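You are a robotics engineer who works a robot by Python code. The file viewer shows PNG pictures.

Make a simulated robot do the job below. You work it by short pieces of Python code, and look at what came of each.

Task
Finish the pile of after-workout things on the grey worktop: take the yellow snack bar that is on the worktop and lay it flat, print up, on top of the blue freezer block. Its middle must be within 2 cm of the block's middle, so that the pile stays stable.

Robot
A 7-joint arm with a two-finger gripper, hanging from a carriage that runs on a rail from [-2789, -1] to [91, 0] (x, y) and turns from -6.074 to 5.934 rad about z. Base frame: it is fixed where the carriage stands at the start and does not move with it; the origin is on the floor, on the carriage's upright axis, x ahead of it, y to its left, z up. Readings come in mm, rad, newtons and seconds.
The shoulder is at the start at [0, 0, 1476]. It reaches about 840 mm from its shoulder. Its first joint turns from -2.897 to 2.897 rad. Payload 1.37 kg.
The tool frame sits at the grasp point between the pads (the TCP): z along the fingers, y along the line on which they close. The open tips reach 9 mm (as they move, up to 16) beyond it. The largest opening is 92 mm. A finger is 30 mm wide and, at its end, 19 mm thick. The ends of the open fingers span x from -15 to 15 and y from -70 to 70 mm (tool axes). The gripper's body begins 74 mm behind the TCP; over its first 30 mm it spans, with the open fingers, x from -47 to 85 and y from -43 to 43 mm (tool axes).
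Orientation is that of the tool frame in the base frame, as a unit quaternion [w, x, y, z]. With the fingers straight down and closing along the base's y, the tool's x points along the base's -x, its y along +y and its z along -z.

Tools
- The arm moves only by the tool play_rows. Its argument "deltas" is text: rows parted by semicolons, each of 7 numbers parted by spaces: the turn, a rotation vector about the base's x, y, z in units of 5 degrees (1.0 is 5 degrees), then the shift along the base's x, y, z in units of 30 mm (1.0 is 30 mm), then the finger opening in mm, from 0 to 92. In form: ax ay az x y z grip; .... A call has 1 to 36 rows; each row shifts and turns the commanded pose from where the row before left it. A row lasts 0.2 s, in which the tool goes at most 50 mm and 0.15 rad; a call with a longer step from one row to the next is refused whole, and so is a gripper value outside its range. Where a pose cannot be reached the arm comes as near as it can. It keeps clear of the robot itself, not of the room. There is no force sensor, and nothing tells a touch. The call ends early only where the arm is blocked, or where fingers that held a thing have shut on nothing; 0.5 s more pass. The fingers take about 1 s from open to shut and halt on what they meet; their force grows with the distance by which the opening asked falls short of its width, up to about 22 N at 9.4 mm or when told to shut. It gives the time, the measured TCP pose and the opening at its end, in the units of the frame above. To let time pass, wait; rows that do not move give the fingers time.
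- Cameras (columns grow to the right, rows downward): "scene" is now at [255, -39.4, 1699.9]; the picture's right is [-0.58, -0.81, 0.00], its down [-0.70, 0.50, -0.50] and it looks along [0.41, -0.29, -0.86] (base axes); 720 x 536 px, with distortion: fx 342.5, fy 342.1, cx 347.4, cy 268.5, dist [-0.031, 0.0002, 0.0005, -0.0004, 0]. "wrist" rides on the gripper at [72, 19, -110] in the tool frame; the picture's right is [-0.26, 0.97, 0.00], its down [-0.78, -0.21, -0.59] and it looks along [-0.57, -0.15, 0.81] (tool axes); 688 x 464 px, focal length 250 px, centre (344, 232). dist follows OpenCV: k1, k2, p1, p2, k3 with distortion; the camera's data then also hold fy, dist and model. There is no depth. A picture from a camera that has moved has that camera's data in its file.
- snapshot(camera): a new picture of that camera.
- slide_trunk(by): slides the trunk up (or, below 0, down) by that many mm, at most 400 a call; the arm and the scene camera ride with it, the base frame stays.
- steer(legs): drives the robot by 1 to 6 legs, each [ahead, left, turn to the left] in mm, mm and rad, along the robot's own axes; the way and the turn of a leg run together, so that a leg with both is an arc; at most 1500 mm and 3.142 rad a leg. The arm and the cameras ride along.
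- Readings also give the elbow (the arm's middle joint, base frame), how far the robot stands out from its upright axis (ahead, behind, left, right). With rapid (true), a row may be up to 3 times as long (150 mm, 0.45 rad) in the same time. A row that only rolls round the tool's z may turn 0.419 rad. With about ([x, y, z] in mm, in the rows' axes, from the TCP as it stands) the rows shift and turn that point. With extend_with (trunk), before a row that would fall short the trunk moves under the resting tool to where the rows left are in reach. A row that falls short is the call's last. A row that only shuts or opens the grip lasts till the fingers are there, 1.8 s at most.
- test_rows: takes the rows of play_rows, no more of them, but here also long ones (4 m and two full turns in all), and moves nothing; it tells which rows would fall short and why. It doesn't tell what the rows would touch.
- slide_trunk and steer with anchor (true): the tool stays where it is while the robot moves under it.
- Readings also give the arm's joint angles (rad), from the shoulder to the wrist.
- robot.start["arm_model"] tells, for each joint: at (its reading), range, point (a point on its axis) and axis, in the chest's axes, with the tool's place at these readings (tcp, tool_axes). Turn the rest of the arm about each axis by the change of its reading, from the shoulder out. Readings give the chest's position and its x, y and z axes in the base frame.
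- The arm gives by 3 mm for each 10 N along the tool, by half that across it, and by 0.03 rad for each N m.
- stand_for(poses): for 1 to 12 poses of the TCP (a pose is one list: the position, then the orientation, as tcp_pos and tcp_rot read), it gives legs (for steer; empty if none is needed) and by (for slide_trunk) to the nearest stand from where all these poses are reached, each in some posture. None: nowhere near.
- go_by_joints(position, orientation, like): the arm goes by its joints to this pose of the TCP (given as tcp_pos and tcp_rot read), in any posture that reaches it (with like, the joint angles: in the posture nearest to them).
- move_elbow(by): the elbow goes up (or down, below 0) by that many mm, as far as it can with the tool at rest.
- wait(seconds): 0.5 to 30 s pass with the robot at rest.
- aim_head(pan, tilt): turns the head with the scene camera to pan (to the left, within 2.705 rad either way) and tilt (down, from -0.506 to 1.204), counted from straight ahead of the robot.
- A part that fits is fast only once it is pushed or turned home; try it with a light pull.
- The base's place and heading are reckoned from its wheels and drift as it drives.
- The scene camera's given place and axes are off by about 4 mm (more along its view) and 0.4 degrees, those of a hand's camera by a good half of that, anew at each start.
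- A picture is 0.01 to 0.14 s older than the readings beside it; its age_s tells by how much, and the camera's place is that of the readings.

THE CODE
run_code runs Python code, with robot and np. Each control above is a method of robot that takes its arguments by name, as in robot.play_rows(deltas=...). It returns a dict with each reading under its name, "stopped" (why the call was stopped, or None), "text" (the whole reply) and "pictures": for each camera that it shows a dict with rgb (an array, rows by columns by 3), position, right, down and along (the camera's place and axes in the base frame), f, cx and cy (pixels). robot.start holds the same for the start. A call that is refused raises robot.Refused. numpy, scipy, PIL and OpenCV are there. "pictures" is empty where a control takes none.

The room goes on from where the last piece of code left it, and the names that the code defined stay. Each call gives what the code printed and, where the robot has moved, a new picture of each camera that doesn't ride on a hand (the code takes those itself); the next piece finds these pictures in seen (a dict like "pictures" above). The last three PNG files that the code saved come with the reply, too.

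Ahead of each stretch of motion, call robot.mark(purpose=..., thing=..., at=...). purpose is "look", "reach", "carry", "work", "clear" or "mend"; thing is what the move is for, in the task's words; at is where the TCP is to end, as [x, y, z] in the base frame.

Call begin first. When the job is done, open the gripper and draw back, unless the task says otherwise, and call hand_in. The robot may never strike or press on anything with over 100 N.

Request:
begin()

```text
The code runs in /workdir/runs/start0.
time: 0.0
tcp_pos: [333.5, -243.2, 1209.3]
tcp_rot: [-0.001, 0.0, 1.0, 0.0]
opening: 91.5
joint angles: [0.483, -0.185, 1.651, 0.545, 0.0, -2.011, -0.483]
elbow: [115.4, -60.0, 1341.2]
trunk travel left (down, up): [-515.0, 145.0]
robot x, y, heading: [0.4, -2.2, 0.001]
stands out: [411.0, 98.0, 94.0, 314.0]
chest position: [-0.3, 0.1, 1475.8]
chest axes: [[1.0, 0.0, 0.0], [0.0, 1.0, 0.0], [0.0, 0.0, 1.0]]
head pan, tilt: [-0.621, 1.042]
at 0 s; pictures: scene
```

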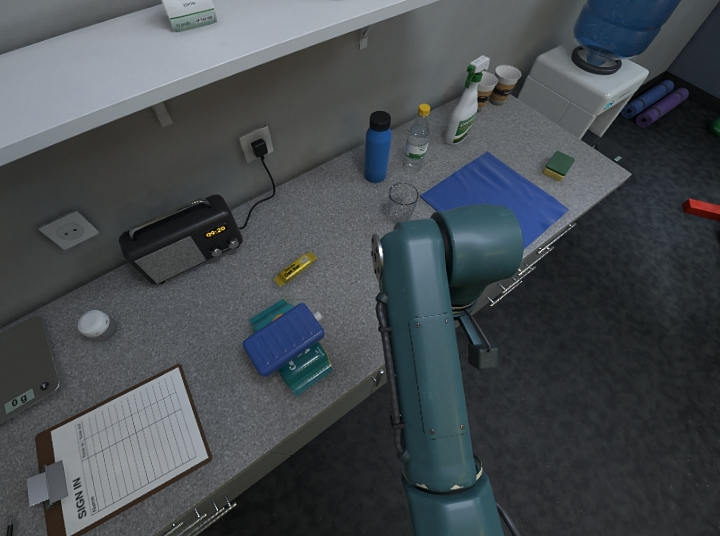

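```python
import cv2
from PIL import Image
print({k:v for k,v in robot.start.items() if k not in ('pictures',)})
s=robot.snapshot(camera='scene'); w=robot.snapshot(camera='wrist')
S0=s['pictures']['scene']; W0=w['pictures']['wrist']
for p in (S0,W0): print({k:v for k,v in p.items() if k!='rgb'})
Image.fromarray(S0['rgb'][230:410,220:380]).resize((960,1080),Image.LANCZOS).save('s0.png')
Image.fromarray(W0['rgb']).resize((1376,928),Image.LANCZOS).save('w0.png')
```

```text
{'stopped': None, 'text': 'time: 0.0\ntcp_pos: [333.5, -243.2, 1209.3]\ntcp_rot: [-0.001, 0.0, 1.0, 0.0]\nopening: 91.5\njoint angles: [0.483, -0.185, 1.651, 0.545, 0.0, -2.011, -0.483]\nelbow: [115.4, -60.0, 1341.2]\ntrunk travel left (down, up): [-515.0, 145.0]\nrobot x, y, heading: [0.4, -2.2, 0.001]\nstands out: [411.0, 98.0, 94.0, 314.0]\nchest position: [-0.3, 0.1, 1475.8]\nchest axes: [[1.0, 0.0, 0.0], [0.0, 1.0, 0.0], [0.0, 0.0, 1.0]]\nhead pan, tilt: [-0.621, 1.042]', 'time': 0.0, 'tcp_pos': [333.5, -243.2, 1209.3], 'tcp_rot': [-0.001, 0.0, 1.0, 0.0], 'opening': 91.5, 'joint angles': [0.483, -0.185, 1.651, 0.545, 0.0, -2.011, -0.483], 'elbow': [115.4, -60.0, 1341.2], 'trunk travel left (down, up)': [-515.0, 145.0], 'robot x, y, heading': [0.4, -2.2, 0.001], 'stands out': [411.0, 98.0, 94.0, 314.0], 'chest position': [-0.3, 0.1, 1475.8], 'chest axes': [[1.0, 0.0, 0.0], [0.0, 1.0, 0.0], [0.0, 0.0, 1.0]], 'head pan, tilt': [-0.621, 1.042], 'arm_model': {'at': [0.48328, -0.185, 1.65021, 0.54472, -0.00017, -2.00992, -0.48346], 'range': [[-2.86234, 2.86234], [-1.15192, 2.16421], [-0.45379, 1.65806], [0.03491, 2.56563], [-2.86234, 2.86234], [-2.00713, 2.00713], [-3.00197, 3.00197]], 'point': [[0.0, 0.0, 98.3], [0.0, 0.0, 0.0], [-25.4, 13.3, -153.2], [115.1, -60.4, -134.8], [203.0, -106.6, -126.9], [333.7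, -243.3, -42.6], [333.7, -243.3, -112.6]], 'axis': [[0.0, 0.0, -1.0], [-0.4647, -0.8854, 0.0], [-0.4647, -0.8854, 0.0], [-0.4647, -0.8854, 0.0], [0.8014, -0.4206, 0.4252], [-0.4648, -0.8854, 0.0001], [-0.0001, -0.0001, -1.0]], 'slides': [False, False, False, False, False, False, False], 'tcp': [333.7, -243.4, -265.6], 'tool_axes': [[-1.0, -0.0001, 0.0001], [-0.0001, 1.0, -0.0001], [-0.0001, -0.0001, -1.0]]}}
{'position': array([ 255. ,  -39.4, 1699.9]), 'right': array([-0.5826, -0.8128,  0.    ]), 'down': array([-0.7018,  0.5031, -0.5044]), 'along': array([ 0.4099, -0.2938, -0.8635]), 'f': 342.5, 'cx': 347.4, 'cy': 268.5, 'fy': 342.1, 'dist': array([-0.031 ,  0.0002,  0.0005, -0.0004,  0.    ]), 'model': 'radial', 'age_s': 0.014}
{'position': array([ 262. , -225. , 1322.5]), 'right': array([2.627e-01, 9.649e-01, 5.000e-04]), 'down': array([ 0.78  , -0.2127,  0.5885]), 'along': array([ 0.5679, -0.1542, -0.8085]), 'f': 249.8, 'cx': 344.0, 'cy': 232.0, 'age_s': 0.017}
at 0 s; pictures: s0.png, w0.png
```

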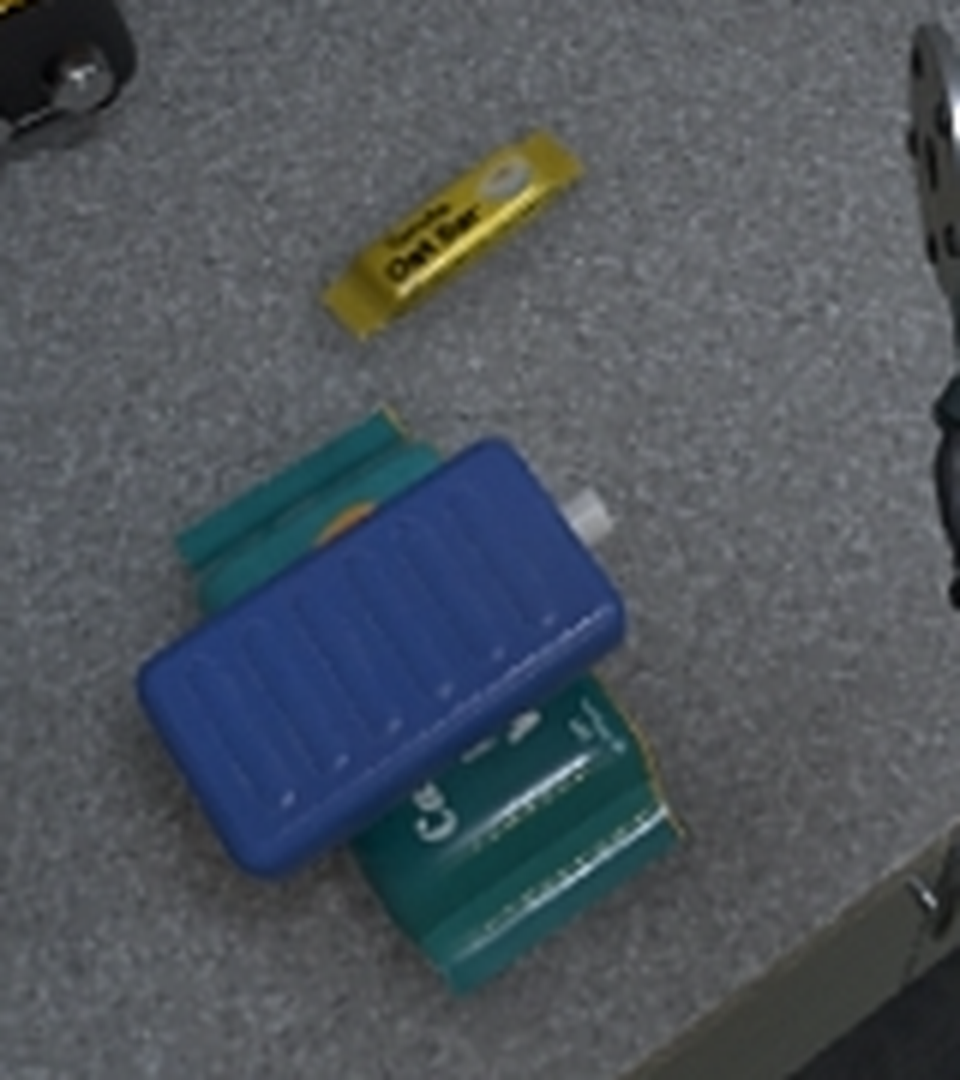

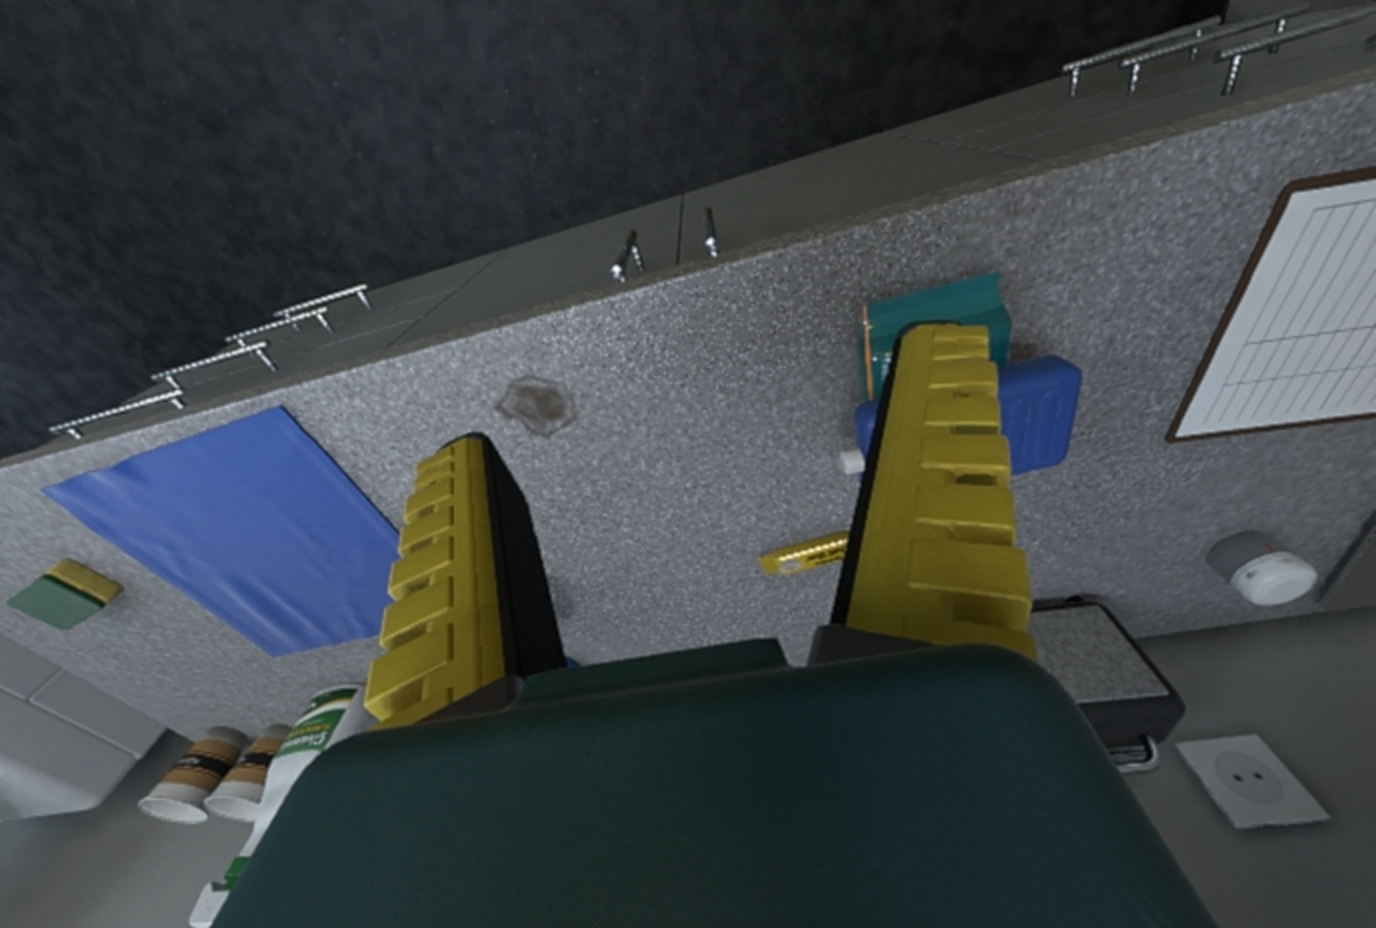

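```python
def ray(P,u,v):
    if 'dist' in P:
        K=np.array([[P['f'],0,P['cx']],[0,P['fy'],P['cy']],[0,0,1]])
        x,y=cv2.undistortPoints(np.array([[[u,v]]],float),K,np.array(P['dist']))[0,0]
    else: x,y=(u-P['cx'])/P['f'],(v-P['cy'])/P['f']
    d=P['right']*x+P['down']*y+P['along']
    return np.array(P['position']),d/np.linalg.norm(d)
def onz(P,u,v,z):
    o,d=ray(P,u,v); return o+d*(z-o[2])/d[2]
def tri(*obs):
    A=np.zeros((3,3));b=np.zeros(3);R=[ray(*o) for o in obs]
    for o,d in R:
        M=np.eye(3)-np.outer(d,d);A+=M;b+=M@o
    p=np.linalg.solve(A,b)
    return p.round(1),[round(float(np.linalg.norm(np.cross(p-o,d))),1) for o,d in R]
def proj(P,p):
    q=np.array(p,float)-P['position'];c=np.array([q@P['right'],q@P['down'],q@P['along']])
    if 'dist' in P:
        K=np.array([[P['f'],0,P['cx']],[0,P['fy'],P['cy']],[0,0,1]])
        return cv2.projectPoints(c[None],np.zeros(3),np.zeros(3),K,np.array(P['dist']))[0][0,0]
    return np.array([P['cx']+P['f']*c[0]/c[2],P['cy']+P['f']*c[1]/c[2]])
sc=lambda x,y:(220+(x+.5)/6-.5,230+(y+.5)/6-.5)
wc=lambda x,y:((x+.5)/2-.5,(y+.5)/2-.5)
for n,a,b in [('clip far',(180,365),wc(1170,440)),('clip near',(211,459),wc(1288,183)),('cloth',(488,152),wc(274,656)),('cloth2',(568,210),wc(44,490)),
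 ('cap',sc(592,515),wc(850,461)),('bar far r',sc(545,130),wc(768,574)),('bar near r',sc(585,175),wc(759,558)),('teal nl',sc(458,997),wc(997,274)),('teal nr',sc(683,835),wc(864,305))]:
    print(n,tri((S0,*a),(W0,*b)))
Image.fromarray(S0['rgb']).resize((1440,1072),Image.LANCZOS).save('s0f.png')
```

```text
clip far (array([641.1, 155.2, 917.7]), [0.4, 0.4])
clip near (array([423.8, 179.4, 912.2]), [2.0, 2.0])
cloth (array([ 726.8, -966.2,  904.9]), [0.6, 0.6])
cloth2 (array([ 406. , -967.7,  911.5]), [2.4, 2.4])
cap (array([ 534.1, -158.7,  981.7]), [0.7, 0.7])
bar far r (array([ 729.1, -254.4,  916.9]), [1.3, 1.3])
bar near r (array([ 700.9, -258.4,  914.1]), [0.5, 0.5])
teal nl (array([426.7, -26.9, 930.8]), [0.6, 0.6])
teal nr (array([ 427.6, -124.9,  925.3]), [1.8, 1.8])
at 0 s; pictures: s0f.png
```

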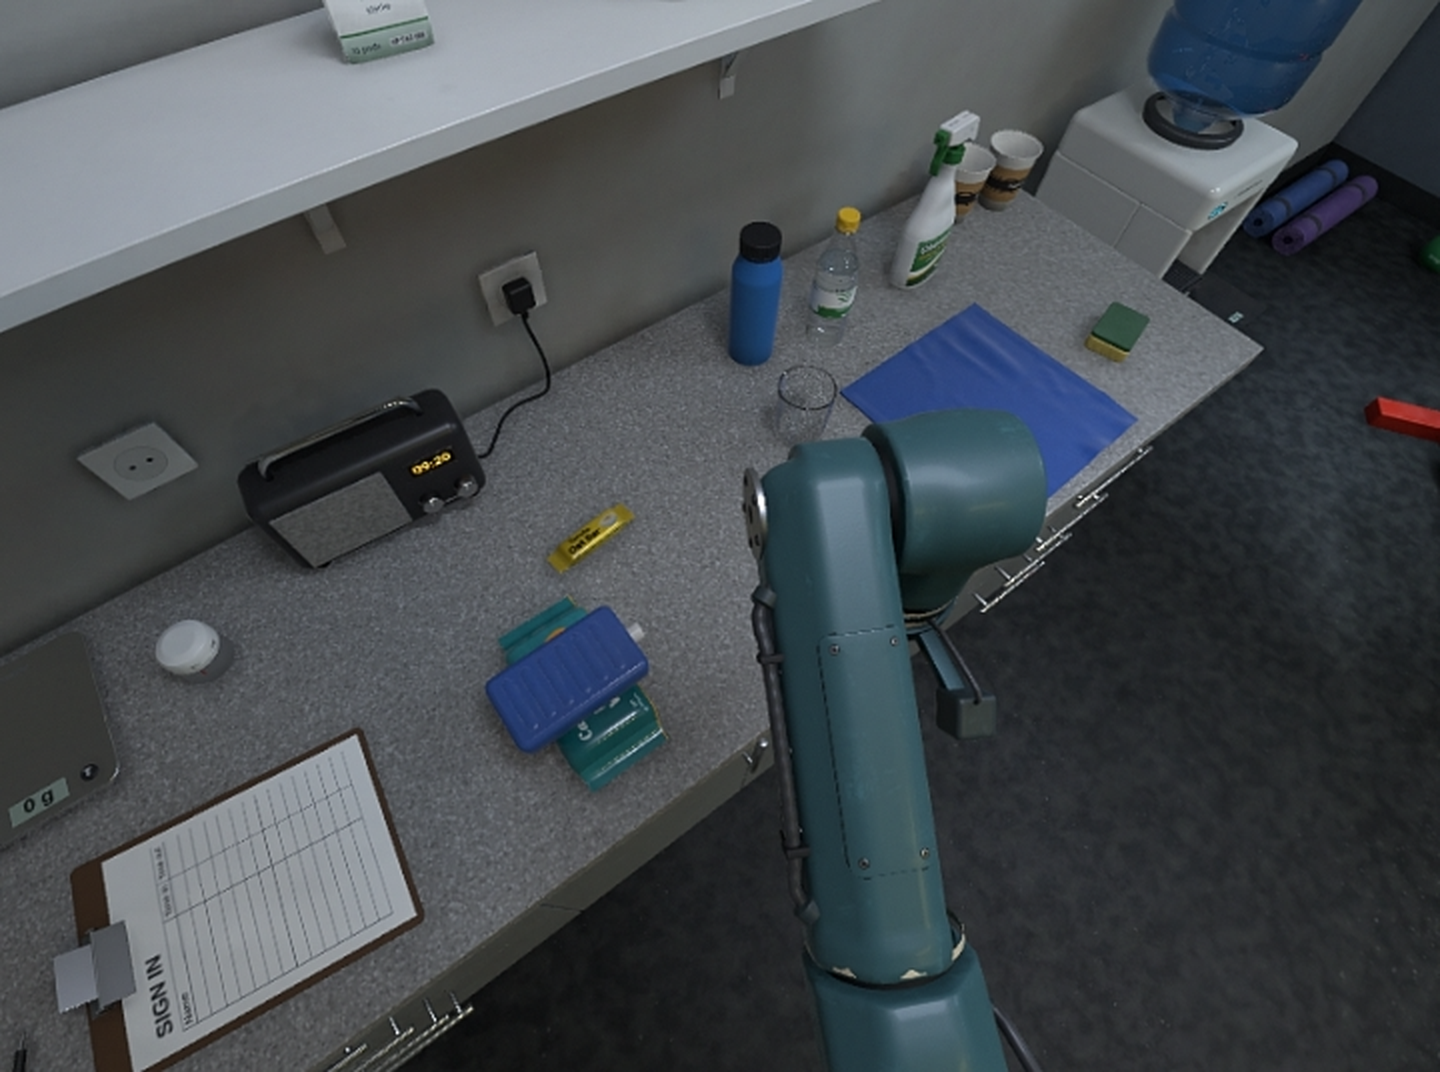

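```python
from scipy.spatial.transform import Rotation as Rot
bar=np.array([onz(S0,*sc(*p),916) for p in [(545,130),(585,175),(364,340),(321,294)]]);print(bar.round(1),bar.mean(0))
ax=(bar[2]+bar[3]-bar[0]-bar[1])/2;print(np.linalg.norm(ax),np.degrees(np.arctan2(ax[1],ax[0])))
blk=np.array([onz(S0,*sc(*p),995) for p in [(497,425),(628,603),(258,862),(128,675)]]);print(blk.round(1),blk.mean(0))
bx=(blk[2]+blk[3]-blk[0]-blk[1])/2;print(np.linalg.norm(bx),np.degrees(np.arctan2(bx[1],bx[0])))
print('wall',onz(S0,300,173,909),onz(S0,60,297,909),'edge',onz(S0,300,425,909),onz(S0,631,174,909))
print('radio',onz(S0,156,285,909),onz(S0,240,247,909),'glass',onz(S0,401,215,909))
for z in (1300,1400,1450,1500):print('shelf',z,onz(S0,0,150,z),onz(S0,400,2,z))
def Rtool(yaw): # yaw from start orientation, deg
    return Rot.from_euler('z',yaw,degrees=True)*Rot.from_quat([0,1,0,0])
def q(R):
    x=R.as_quat();return [float(x[3]),float(x[0]),float(x[1]),float(x[2])]
for yaw in (97,-83):
    r=robot.stand_for(poses=[[708,-195,917]+q(Rtool(yaw)),[708,-195,1050]+q(Rtool(yaw)),[540,-70,1005]+q(Rtool(yaw-7)),[540,-70,1110]+q(Rtool(yaw-7))])
    print(yaw,r['text'])
```

```text
[[ 730.4 -255.8  916. ]
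 [ 699.5 -257.4  916. ]
 [ 684.8 -134.7  916. ]
 [ 715.3 -130.8  916. ]] [ 707.49926305 -194.68949018  916.        ]
124.79166019722207 96.85980035462863
[[ 580.9 -147.8  995. ]
 [ 493.5 -148.8  995. ]
 [ 489.6    4.2  995. ]
 [ 574.1   10.2  995. ]] [534.514451   -70.55550469 995.        ]
155.63074649937502 91.95516827586812
wall [1007.70683615 -391.91731577  909.        ] [996.91319898 349.91971223 909.        ] edge [376.1988293   -2.60393595 909.        ] [  379.98471453 -1277.70160951   909.        ]
radio [882.42514943 128.97759835 909.        ] [ 861.13785908 -105.9024854   909.        ] glass [ 687.03309276 -543.58244819  909.        ]
shelf 1300 [1004.03098449  184.15737448 1300.        ] [1014.46974623 -751.25923438 1300.        ]
shelf 1400 [ 816.72641222  128.25405503 1400.        ] [ 824.55483095 -573.24992346 1400.        ]
shelf 1450 [ 723.07412609  100.30239531 1450.        ] [ 729.5973733  -484.24526799 1450.        ]
shelf 1500 [ 629.42183996   72.35073558 1500.        ] [ 634.63991566 -395.24061253 1500.        ]
97 legs: None
by: None
-83 legs: None
by: None
at 0 s; pictures: scene
```

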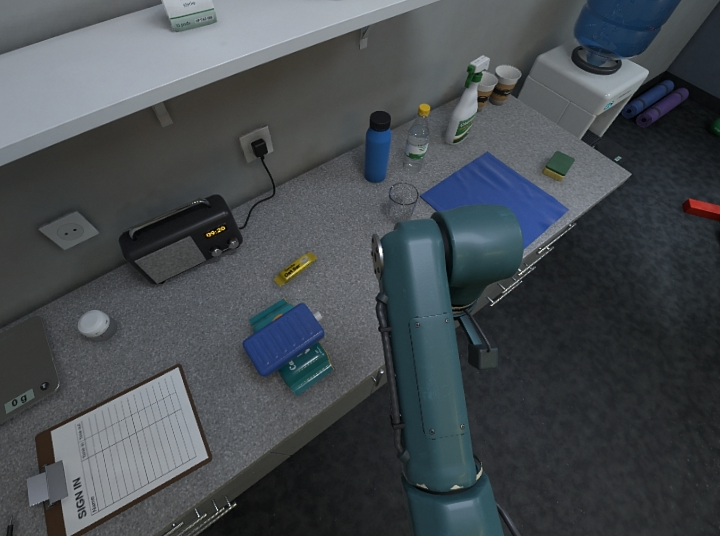

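```python
from scipy.optimize import least_squares, minimize
AM=robot.start['arm_model'];at=np.array(AM['at']);PT=np.array(AM['point']);AX=np.array(AM['axis']);RG=np.array(AM['range'])
AX=AX/np.linalg.norm(AX,axis=1)[:,None]
def fk(qj):
    R=np.eye(3);t=np.zeros(3);pts=[]
    for i in range(7):
        pts.append(R@PT[i]+t)
        Ri=Rot.from_rotvec(AX[i]*(qj[i]-at[i])).as_matrix()
        t=t+R@(PT[i]-Ri@PT[i]);R=R@Ri
    return R@np.array(AM['tcp'])+t,R@np.array(AM['tool_axes']).T,np.array(pts)
r=minimize(lambda x:-np.linalg.norm(fk(x)[2][5][:2]),at,bounds=RG);print(r.x.round(2),r.fun,fk(r.x)[2].round())
print(np.linalg.norm(np.diff(PT,axis=0),axis=1))
u=np.array([np.cos(np.radians(97)),np.sin(np.radians(97)),0]);n=np.array([u[1],-u[0],0])
def Rg(yaw,a,b):
    # a: wrist leans toward +u (about the closing axis); b: wrist leans toward robot (about the bar's axis)
    return Rot.from_rotvec(-u*np.radians(b))*Rot.from_rotvec(-n*np.radians(a))*Rtool(yaw)
print(Rg(97,20,10).as_matrix().round(2))
for yaw in (97,-83):
  for a,b in [(0,5),(0,10),(0,15),(0,20),(15,0),(25,0),(35,0),(45,0),(15,5),(25,5),(25,10)]:
    r=robot.stand_for(poses=[[708,-195,919]+q(Rg(yaw,a,b))])
    print(yaw,a,b,r['text'].replace('\n',' '))
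```

```text
[ 0.48  1.57 -0.22  0.54  1.57 -2.01 -0.48] -622.1213424464269 [[   0.    0.   98.]
 [   0.    0.    0.]
 [ 138.  -72.   -0.]
 [ 279. -147.   -0.]
 [ 368. -193.   -4.]
 [ 551. -289.   -0.]
 [ 555. -220.   -9.]]
[ 98.3        155.85984088 159.72006762  99.61556103 207.06489321
  70.        ]
[[ 0.06 -0.98  0.2 ]
 [-0.94 -0.12 -0.32]
 [ 0.34 -0.17 -0.93]]
97 0 5 legs: None by: None
97 0 10 legs: None by: None
97 0 15 legs: None by: None
97 0 20 legs: [[87.9, 0.0, 0.0]] by: -300.0
97 15 0 legs: None by: None
97 25 0 legs: None by: None
97 35 0 legs: None by: None
97 45 0 legs: None by: None
97 15 5 legs: None by: None
97 25 5 legs: None by: None
97 25 10 legs: [[87.9, 0.0, 0.0]] by: -300.0
-83 0 5 legs: None by: None
-83 0 10 legs: None by: None
-83 0 15 legs: None by: None
-83 0 20 legs: [[87.9, 0.0, 0.0]] by: -300.0
-83 15 0 legs: None by: None
-83 25 0 legs: None by: None
-83 35 0 legs: None by: None
-83 45 0 legs: None by: None
-83 15 5 legs: None by: None
-83 25 5 legs: None by: None
-83 25 10 legs: [[87.9, 0.0, 0.0]] by: -300.0
at 0 s; pictures: scene
```

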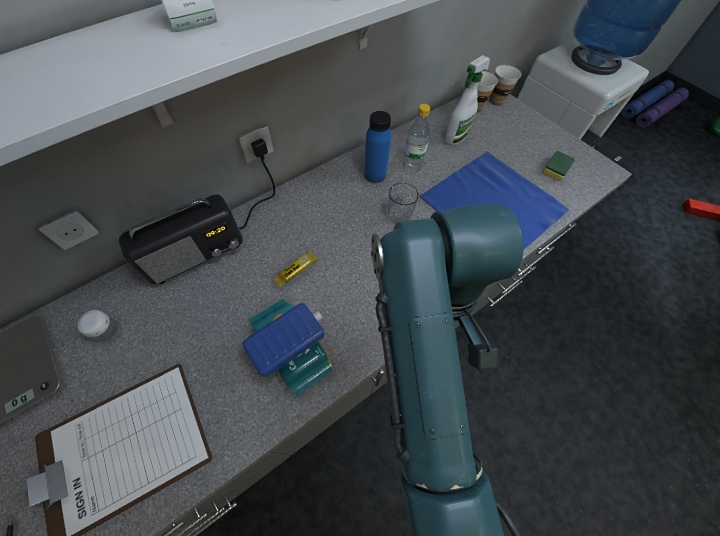

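```python
def onx(P,u,v,x):
    o,d=ray(P,u,v); return o+d*(x-o[0])/d[0]
print('shelf rear',onx(S0,0,53,1000),onx(S0,160,4,1000))
def Rof(qq): return Rot.from_quat([qq[1],qq[2],qq[3],qq[0]])
def row(p0,R0,p1,R1,g):
    rv=np.degrees((R1*R0.inv()).as_rotvec())/5;d=(np.array(p1,float)-np.array(p0,float))/30
    return ' '.join('%.4f'%x for x in [*rv,*d])+' %.1f'%g
def rows(p0,R0,wps):
    out=[]
    for p,R,g in wps:
        out.append(row(p0,R0,p,R,g));p0,R0=p,R
    return '; '.join(out)
p0=np.array(robot.start['tcp_pos']);R0=Rof(robot.start['tcp_rot'])
for yaw in (97,-83):
  for a,b in [(25,0),(30,0),(20,5),(25,5),(30,4)]:
    for dz in (220,300):
      R=Rg(yaw,a,b)
      r=robot.test_rows(deltas=rows(p0,R0,[([560,-190,919+dz+60],R,55),([620,-195,919+dz],R,55)]))
      print(yaw,a,b,dz,r['text'].replace('\n',' '))
```

```text
shelf rear [1000.           79.37246675 1436.18736269] [1000.         -175.401813   1435.07333306]
97 25 0 220 would fall short: row 2 (row 2: the arm is stretched; short by 23.0 mm and 0.0 rad; the last pose is in reach with the trunk moved by -150.0 mm; with extend_with the robot looks for a place from which the rows are in reach)
97 25 0 300 would fall short: row 2 (row 2: the arm is stretched; short by 11.0 mm and 0.0 rad; no clear posture reaches the last pose from here; it does with the tool turned by [0.035, -0.244, 0.105] rad about the base axes; with extend_with the robot looks for a place from which the rows are in reach)
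97 30 0 220 would fall short: row 2 (row 2: the arm is stretched; short by 21.0 mm and 0.0 rad; the last pose is in reach with the trunk moved by -100.0 mm; with extend_with the robot looks for a place from which the rows are in reach)
97 30 0 300 would fall short: row 2 (row 2: the arm is stretched; short by 6.0 mm and 0.0 rad; another posture of the arm reaches the last pose; with extend_with the robot looks for a place from which the rows are in reach)
97 20 5 220 would fall short: row 2 (row 2: the arm is stretched; short by 8.0 mm and 0.0 rad; the last pose is in reach with the trunk moved by -50.0 mm; with extend_with the robot looks for a place from which the rows are in reach)
97 20 5 300 every row is in reach
97 25 5 220 would fall short: row 2 (row 2: the arm is stretched; short by 5.0 mm and 0.0 rad; another posture of the arm reaches the last pose; with extend_with the robot looks for a place from which the rows are in reach)
97 25 5 300 every row is in reach
97 30 4 220 would fall short: row 2 (row 2: the arm is stretched; short by 6.0 mm and 0.0 rad; another posture of the arm reaches the last pose; with extend_with the robot looks for a place from which the rows are in reach)
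97 30 4 300 every row is in reach
-83 25 0 220 would fall short: row 2 (row 2: the arm is stretched; short by 26.0 mm and 0.0 rad; no clear posture reaches the last pose from here; it does with the tool turned by [0.052, -0.471, 0.227] rad about the base axes; with extend_with the robot looks for a place from which the rows are in reach)
-83 25 0 300 would fall short: row 2 (row 2: the arm is stretched; short by 12.0 mm and 0.0 rad; no clear posture reaches the last pose from here; it does with the tool turned by [0.035, -0.227, 0.105] rad about the base axes; with extend_with the robot looks for a place from which the rows are in reach)
-83 30 0 220 would fall short: row 2 (row 2: the arm is stretched; short by 22.0 mm and 0.0 rad; the last pose is in reach with the trunk moved by -100.0 mm; with extend_with the robot looks for a place from which the rows are in reach)
-83 30 0 300 would fall short: row 2 (row 2: the arm is stretched; short by 7.0 mm and 0.0 rad; another posture of the arm reaches the last pose; with extend_with the robot looks for a place from which the rows are in reach)
-83 20 5 220 would fall short: row 2 (row 2: the arm is stretched; short by 10.0 mm and 0.0 rad; the last pose is in reach with the trunk moved by -50.0 mm; with extend_with the robot looks for a place from which the rows are in reach)
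-83 20 5 300 every row is in reach
-83 25 5 220 would fall short: row 2 (row 2: the arm is stretched; short by 6.0 mm and 0.0 rad; another posture of the arm reaches the last pose; with extend_with the robot looks for a place from which the rows are in reach)
-83 25 5 300 every row is in reach
-83 30 4 220 would fall short: row 2 (row 2: the arm is stretched; short by 7.0 mm and 0.0 rad; another posture of the arm reaches the last pose; with extend_with the robot looks for a place from which the rows are in reach)
-83 30 4 300 every row is in reach
at 0 s; pictures: scene
```

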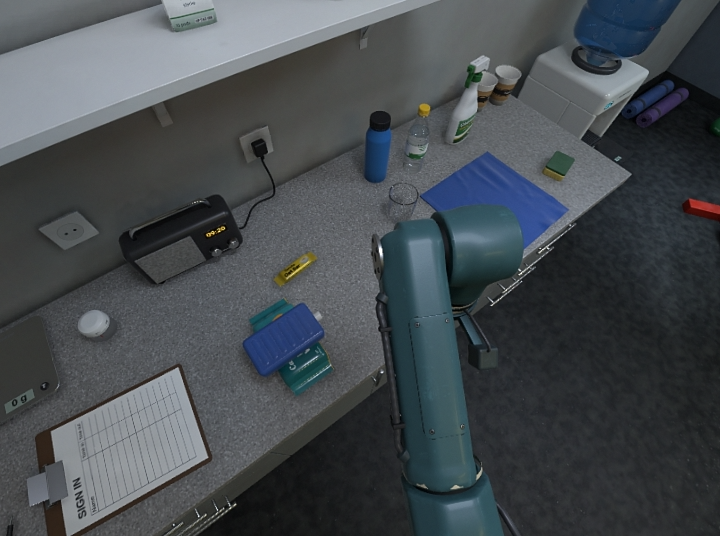

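```python
robot.mark(purpose='reach',thing='yellow snack bar',at=[708,-195,922])
st=robot.steer(legs=[[88,0,0]]);print(st['text'])
def cur(): return np.array(st['tcp_pos']),Rof(st['tcp_rot'])
def line(p0,R0,g0,p1,R1,g1,N,ease=True):
    out=[];rv=(R1*R0.inv()).as_rotvec();p0=np.array(p0,float);p1=np.array(p1,float)
    for i in range(1,N+1):
        t=i/N
        s=0.5*t+0.5*(3*t*t-2*t**3) if ease else t
        out.append((p0+(p1-p0)*s,Rot.from_rotvec(rv*s)*R0,g0+(g1-g0)*t))
    return out
p,R=cur();RG1=Rg(97,25,5)
d1=rows(p,R,line(p,R,91.5,[605,-190,1075],RG1,56,15))
print(robot.test_rows(deltas=d1)['text'])
```

```text
time: 1.3
tcp_pos: [420.9, -244.3, 1210.2]
tcp_rot: [-0.001, 0.0, 1.0, 0.0]
opening: 91.5
joint angles: [0.483, -0.185, 1.649, 0.545, 0.0, -2.011, -0.483]
elbow: [201.9, -59.7, 1339.2]
trunk travel left (down, up): [-515.0, 145.0]
robot x, y, heading: [88.1, 1.8, -0.002]
stands out: [411.0, 98.0, 94.0, 314.0]
chest position: [86.6, -0.1, 1476.8]
chest axes: [[1.0, 0.0, 0.0], [0.0, 1.0, 0.0], [0.0, 0.0, 1.0]]
head pan, tilt: [-0.621, 1.042]
every row is in reach
at 1 s; pictures: scene
```

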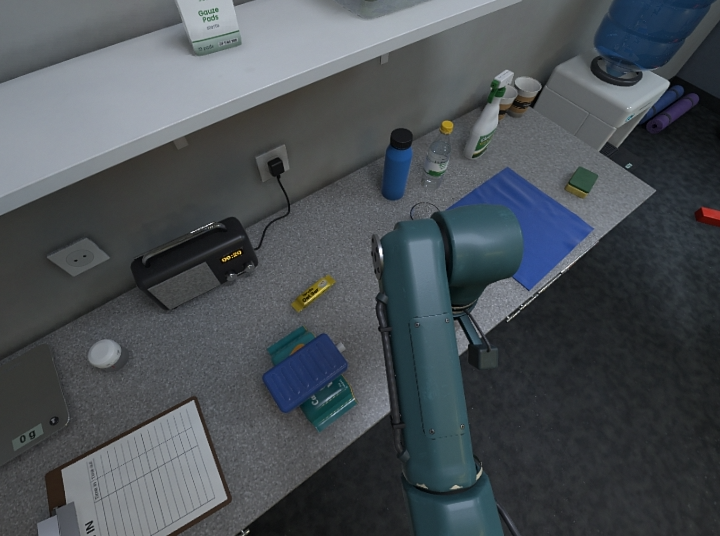

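```python
S1=robot.snapshot(camera='scene')['pictures']['scene'];W1=robot.snapshot(camera='wrist')['pictures']['wrist']
for tgt in ([640,-185,1040],[630,-185,1050],[615,-188,1065],[605,-190,1075]):
    d1=rows(p,R,line(p,R,91.5,tgt,RG1,56,16))
    t=robot.test_rows(deltas=d1)['text'];print(tgt,t)
    if t.startswith('every row is in reach'):break
st=robot.play_rows(deltas=d1);print(st['text'])
W2=robot.snapshot(camera='wrist')['pictures']['wrist']
Image.fromarray(W1['rgb']).resize((1376,928),Image.LANCZOS).save('w1.png')
Image.fromarray(W2['rgb']).resize((1376,928),Image.LANCZOS).save('w2.png')
```

```text
[640, -185, 1040] every row is in reach
time: 5.0
tcp_pos: [639.4, -183.7, 1039.8]
tcp_rot: [0.109, 0.726, -0.652, 0.189]
opening: 56.9
joint angles: [0.073, 0.63, 0.569, 0.108, -0.445, -1.168, -1.604]
elbow: [335.9, -19.4, 1326.5]
joints allow a turn about the tool's z of: [4.538, -1.396]
trunk travel left (down, up): [-515.0, 145.0]
robot x, y, heading: [88.4, 1.8, -0.002]
stands out: [602.0, 94.0, 94.0, 226.0]
chest position: [87.0, -0.1, 1476.8]
chest axes: [[1.0, 0.0, 0.0], [0.0, 1.0, 0.0], [0.0, 0.0, 1.0]]
head pan, tilt: [-0.621, 1.042]
at 5 s; pictures: scene, w1.png, w2.png
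```

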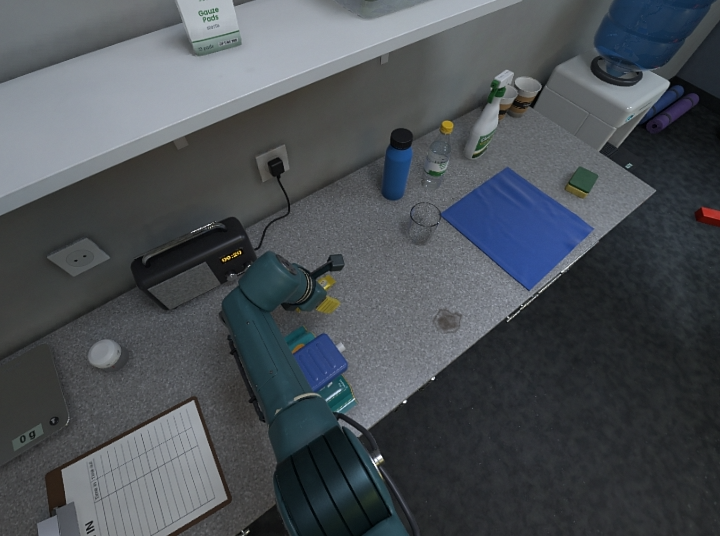

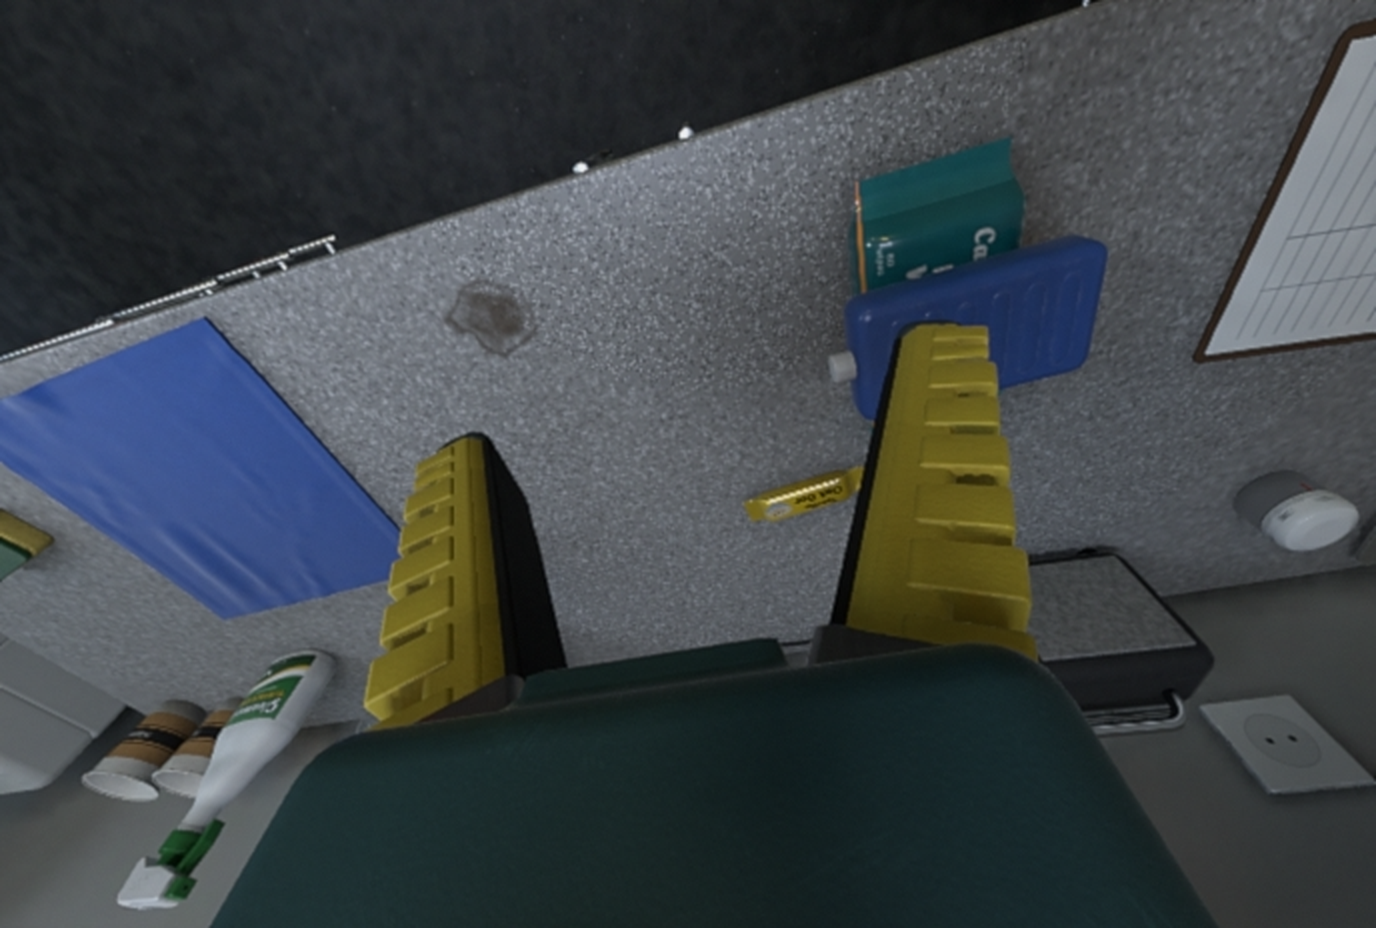

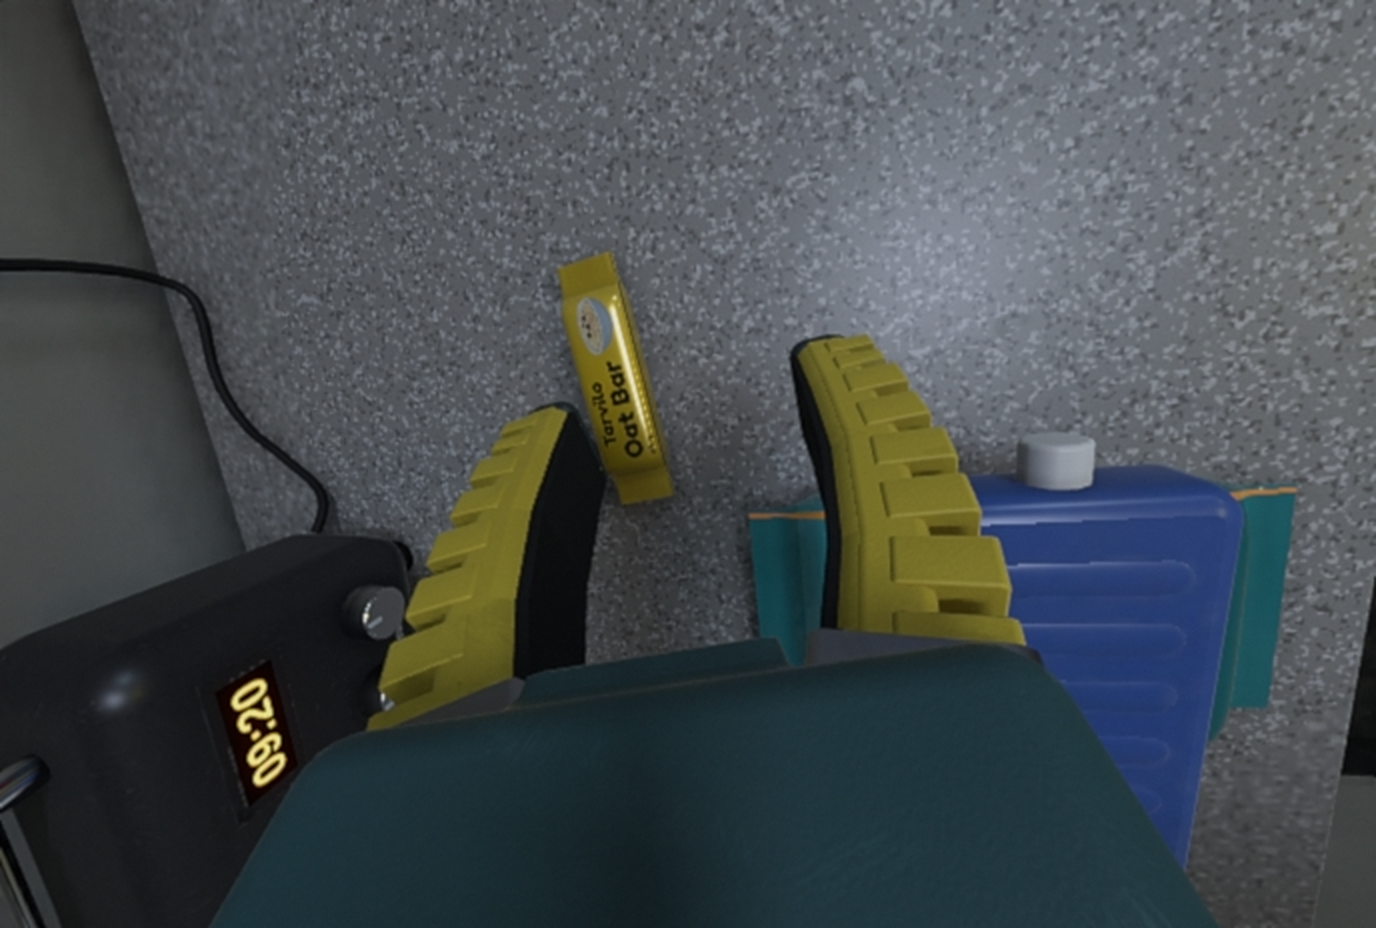

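```python
def ortho(P,x0,x1,y0,y1,z,res=0.5):
    xs=np.arange(x1,x0,-res);ys=np.arange(y1,y0,-res)
    X,Y=np.meshgrid(xs,ys,indexing='ij');Q=np.stack([X,Y,np.full_like(X,z)],-1)-P['position']
    c=Q@P['along'];a=Q@P['right']/c;b=Q@P['down']/c
    if 'dist' in P:
        k1,k2,p1,p2,k3=P['dist'];r2=a*a+b*b;f=1+k1*r2+k2*r2*r2
        a,b=a*f+2*p1*a*b+p2*(r2+2*a*a),b*f+p1*(r2+2*b*b)+2*p2*a*b
    return cv2.remap(P['rgb'],(P['cx']+P['f']*a).astype('f4'),(P['cy']+P.get('fy',P['f'])*b).astype('f4'),cv2.INTER_CUBIC)
def match(Pa,Pb,x,y,z,h=25,m=12):
    hp=lambda I:(lambda g:cv2.GaussianBlur(g,(0,0),2)-cv2.GaussianBlur(g,(0,0),10))(I.astype('f4').mean(2))
    A=hp(ortho(Pa,x-h,x+h,y-h,y+h,z));B=hp(ortho(Pb,x-h-m,x+h+m,y-h-m,y+h+m,z))
    r=cv2.matchTemplate(B,A,cv2.TM_CCOEFF_NORMED);i,j=np.unravel_index(r.argmax(),r.shape)
    pb=[x+m-i*.5,y+m-j*.5,z]
    return round(float(r.max()),2),tri((Pa,*proj(Pa,[x,y,z])),(Pb,*proj(Pb,pb)))
for x,y in [(480,-260),(550,-260),(620,-280),(660,-300),(560,-340)]:
    print(x,y,match(W2,W1,x,y,909),match(W2,W0,x,y,909))
print('logo',tri((W2,*wc(594,325)),(W1,*wc(777,510)),(W0,*wc(790,565)),(S0,*sc(507,176))))
print('far r',tri((W2,*wc(558,268)),(W1,*wc(752,521)),(S0,*sc(545,130))))
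print('near r',tri((W2,*wc(611,251)),(W1,*wc(744,501)),(S0,*sc(585,175))))
print('near l',tri((W2,*wc(672,495)),(S0,*sc(364,340))))
print('far l',tri((W2,*wc(621,504)),(S0,*sc(321,294))))
print('cap',tri((W2,*wc(1056,460)),(W1,*wc(842,367)),(W0,*wc(851,461)),(S0,*sc(590,516))))
Image.fromarray(np.vstack([np.hstack([ortho(P,660,760,-280,-110,925,.25) for P in PP]) for PP in ((W2,W1),(S0,S1))])).save('o1.png')
Image.fromarray(np.vstack([np.hstack([ortho(P,460,610,-190,40,998,1/3) for P in PP]) for PP in ((W2,W1),(S0,S1))])).save('o2.png')
Image.fromarray(W2['rgb'][115:265,260:360]).resize((700,1050),Image.LANCZOS).save('o3.png')
```

```text
480 -260 (0.91, (array([ 482.2, -257.8,  913.6]), [1.2, 1.2])) (0.86, (array([ 482. , -257.6,  913.2]), [1.5, 1.5]))
550 -260 (0.85, (array([ 550.8, -257.9,  913. ]), [1.2, 1.2])) (0.82, (array([ 550.9, -257.6,  913.2]), [1.5, 1.5]))
620 -280 (0.82, (array([ 619.6, -277.6,  913.3]), [1.2, 1.2])) (0.78, (array([ 619.6, -277.3,  913.5]), [1.4, 1.4]))
660 -300 (0.78, (array([ 658.8, -297.3,  913.4]), [1.1, 1.1])) (0.71, (array([ 658.7, -296.8,  913.3]), [1.6, 1.6]))
560 -340 (0.29, (array([ 560.7, -336.7,  913.4]), [0.9, 0.9])) (0.29, (array([ 560.6, -336.6,  913.1]), [1.2, 1.2]))
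logo (array([ 707.6, -226.6,  928.2]), [3.4, 0.8, 1.3, 4.2])
far r (array([ 724.7, -256.5,  919.7]), [3.3, 1.3, 3.6])
near r (array([ 695.1, -259.3,  919.1]), [3.8, 1.4, 3.7])
near l (array([ 680.7, -135.5,  919.1]), [2.5, 2.5])
far l (array([ 711.6, -131.6,  917.2]), [2.8, 2.8])
cap (array([ 529.6, -158.9,  987.9]), [2.2, 1.0, 0.7, 3.1])
at 5 s; pictures: o1.png, o2.png, o3.png
```

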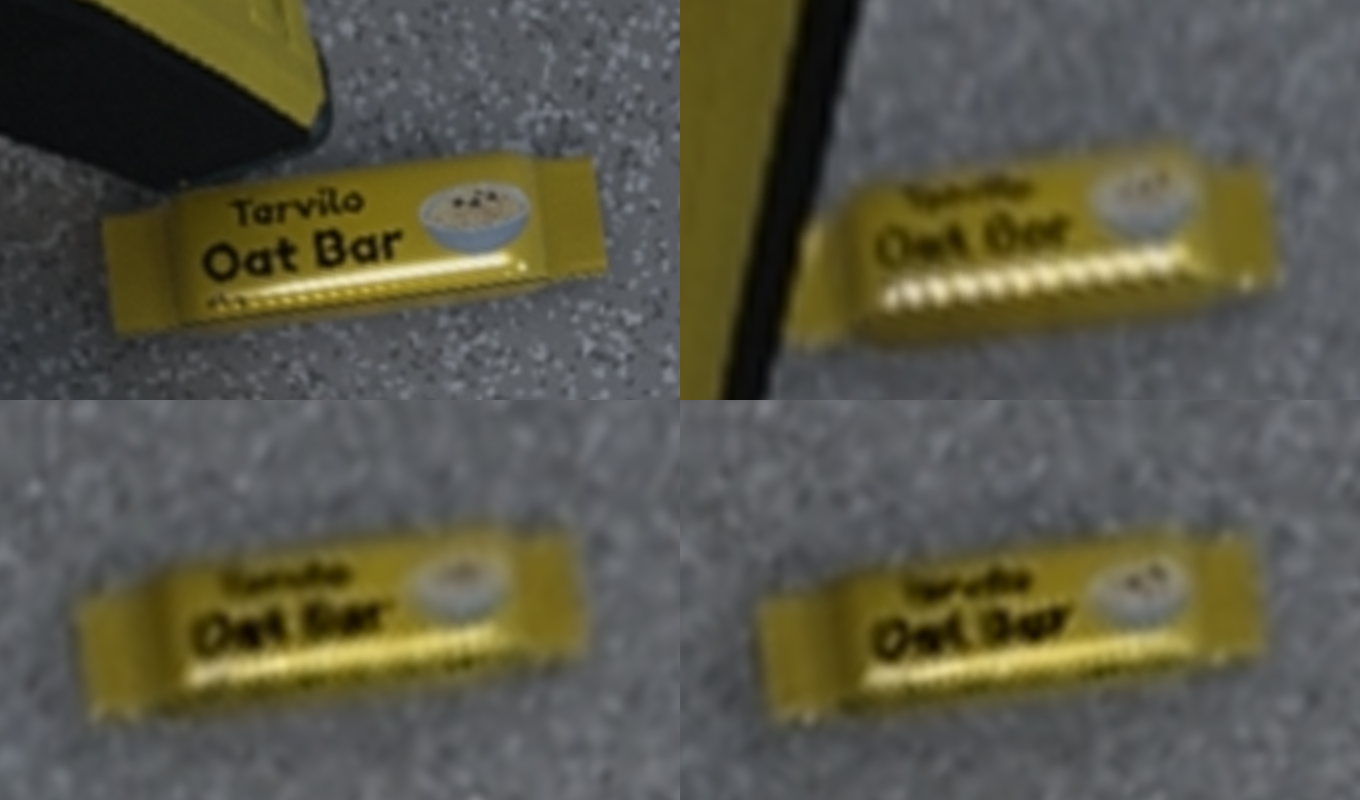

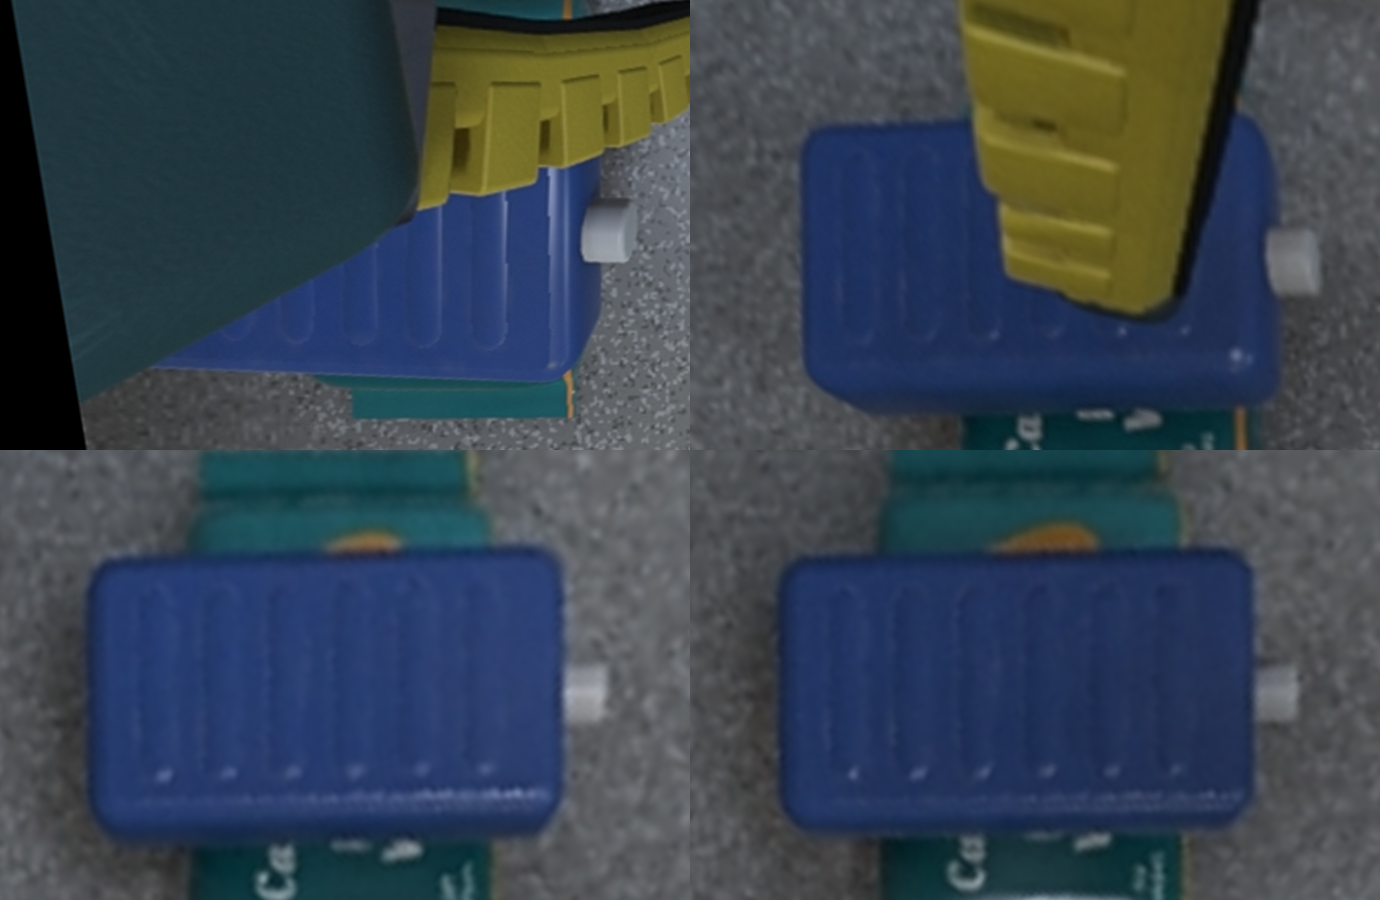

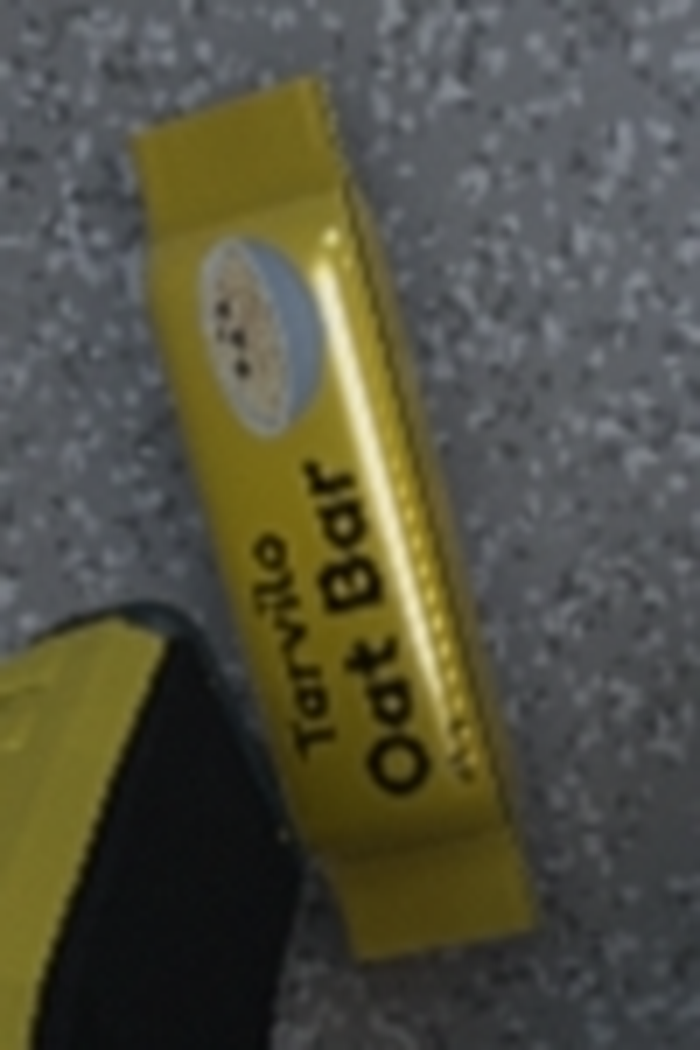

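```python
p,R=cur()
DZ=290
t=robot.test_rows(deltas=rows(p,R,[(p+[0,0,DZ/2],R,56),(p+[0,0,DZ],R,56),([692,-182,975+DZ],RG1,52),([703,-190,928+DZ],RG1,50)]))['text'];print(t)
for b in (0,2,3,4):
    print(b,robot.test_rows(deltas=rows(p,R,[(p+[0,0,DZ/2],R,56),(p+[0,0,DZ],R,56),([692,-182,975+DZ],Rg(97,25,b),52),([701,-190,928+DZ],Rg(97,25,b),50)]))['text'])
if t.startswith('every row is in reach'):
    robot.mark(purpose='reach',thing='yellow snack bar',at=[701,-192,930])
    st=robot.slide_trunk(by=-DZ,anchor=True);print(st['text'])
```

```text
every row is in reach
0 every row is in reach
2 every row is in reach
3 every row is in reach
4 every row is in reach
time: 7.8
tcp_pos: [640.2, -184.3, 1041.0]
tcp_rot: [0.111, 0.725, -0.653, 0.19]
opening: 56.9
joint angles: [0.072, 0.576, 0.634, 0.202, -0.429, -1.265, -1.648]
elbow: [330.2, -18.2, 1297.7]
out of reach, approached as far as the arm can: row 1
trunk travel left (down, up): [-490.0, 170.0]
robot x, y, heading: [88.4, 1.8, -0.002]
stands out: [602.0, 94.0, 94.0, 226.0]
chest position: [86.8, 1.2, 1452.8]
chest axes: [[1.0, 0.0, 0.0], [0.0, 1.0, 0.0], [0.0, 0.0, 1.0]]
head pan, tilt: [-0.621, 1.042]
at 8 s; pictures: scene
```

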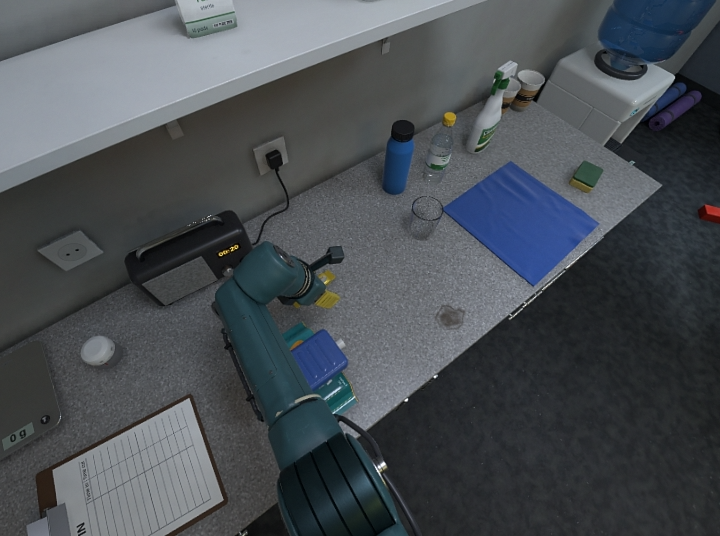

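```python
S2=seen['scene']
st=robot.slide_trunk(by=-265,anchor=True);print(st['text'])
```

```text
time: 11.2
tcp_pos: [640.1, -184.0, 1042.1]
tcp_rot: [0.111, 0.725, -0.653, 0.19]
opening: 56.9
joint angles: [0.072, 0.532, 0.714, 0.305, -0.415, -1.395, -1.707]
elbow: [324.2, -17.2, 1259.7]
out of reach, approached as far as the arm can: row 1
trunk travel left (down, up): [-449.0, 211.0]
robot x, y, heading: [88.4, 1.8, -0.002]
stands out: [602.0, 94.0, 94.0, 226.0]
chest position: [87.4, 0.3, 1410.5]
chest axes: [[1.0, 0.0, 0.0], [0.0, 1.0, 0.0], [0.0, 0.0, 1.0]]
head pan, tilt: [-0.621, 1.042]
at 11 s; pictures: scene
```

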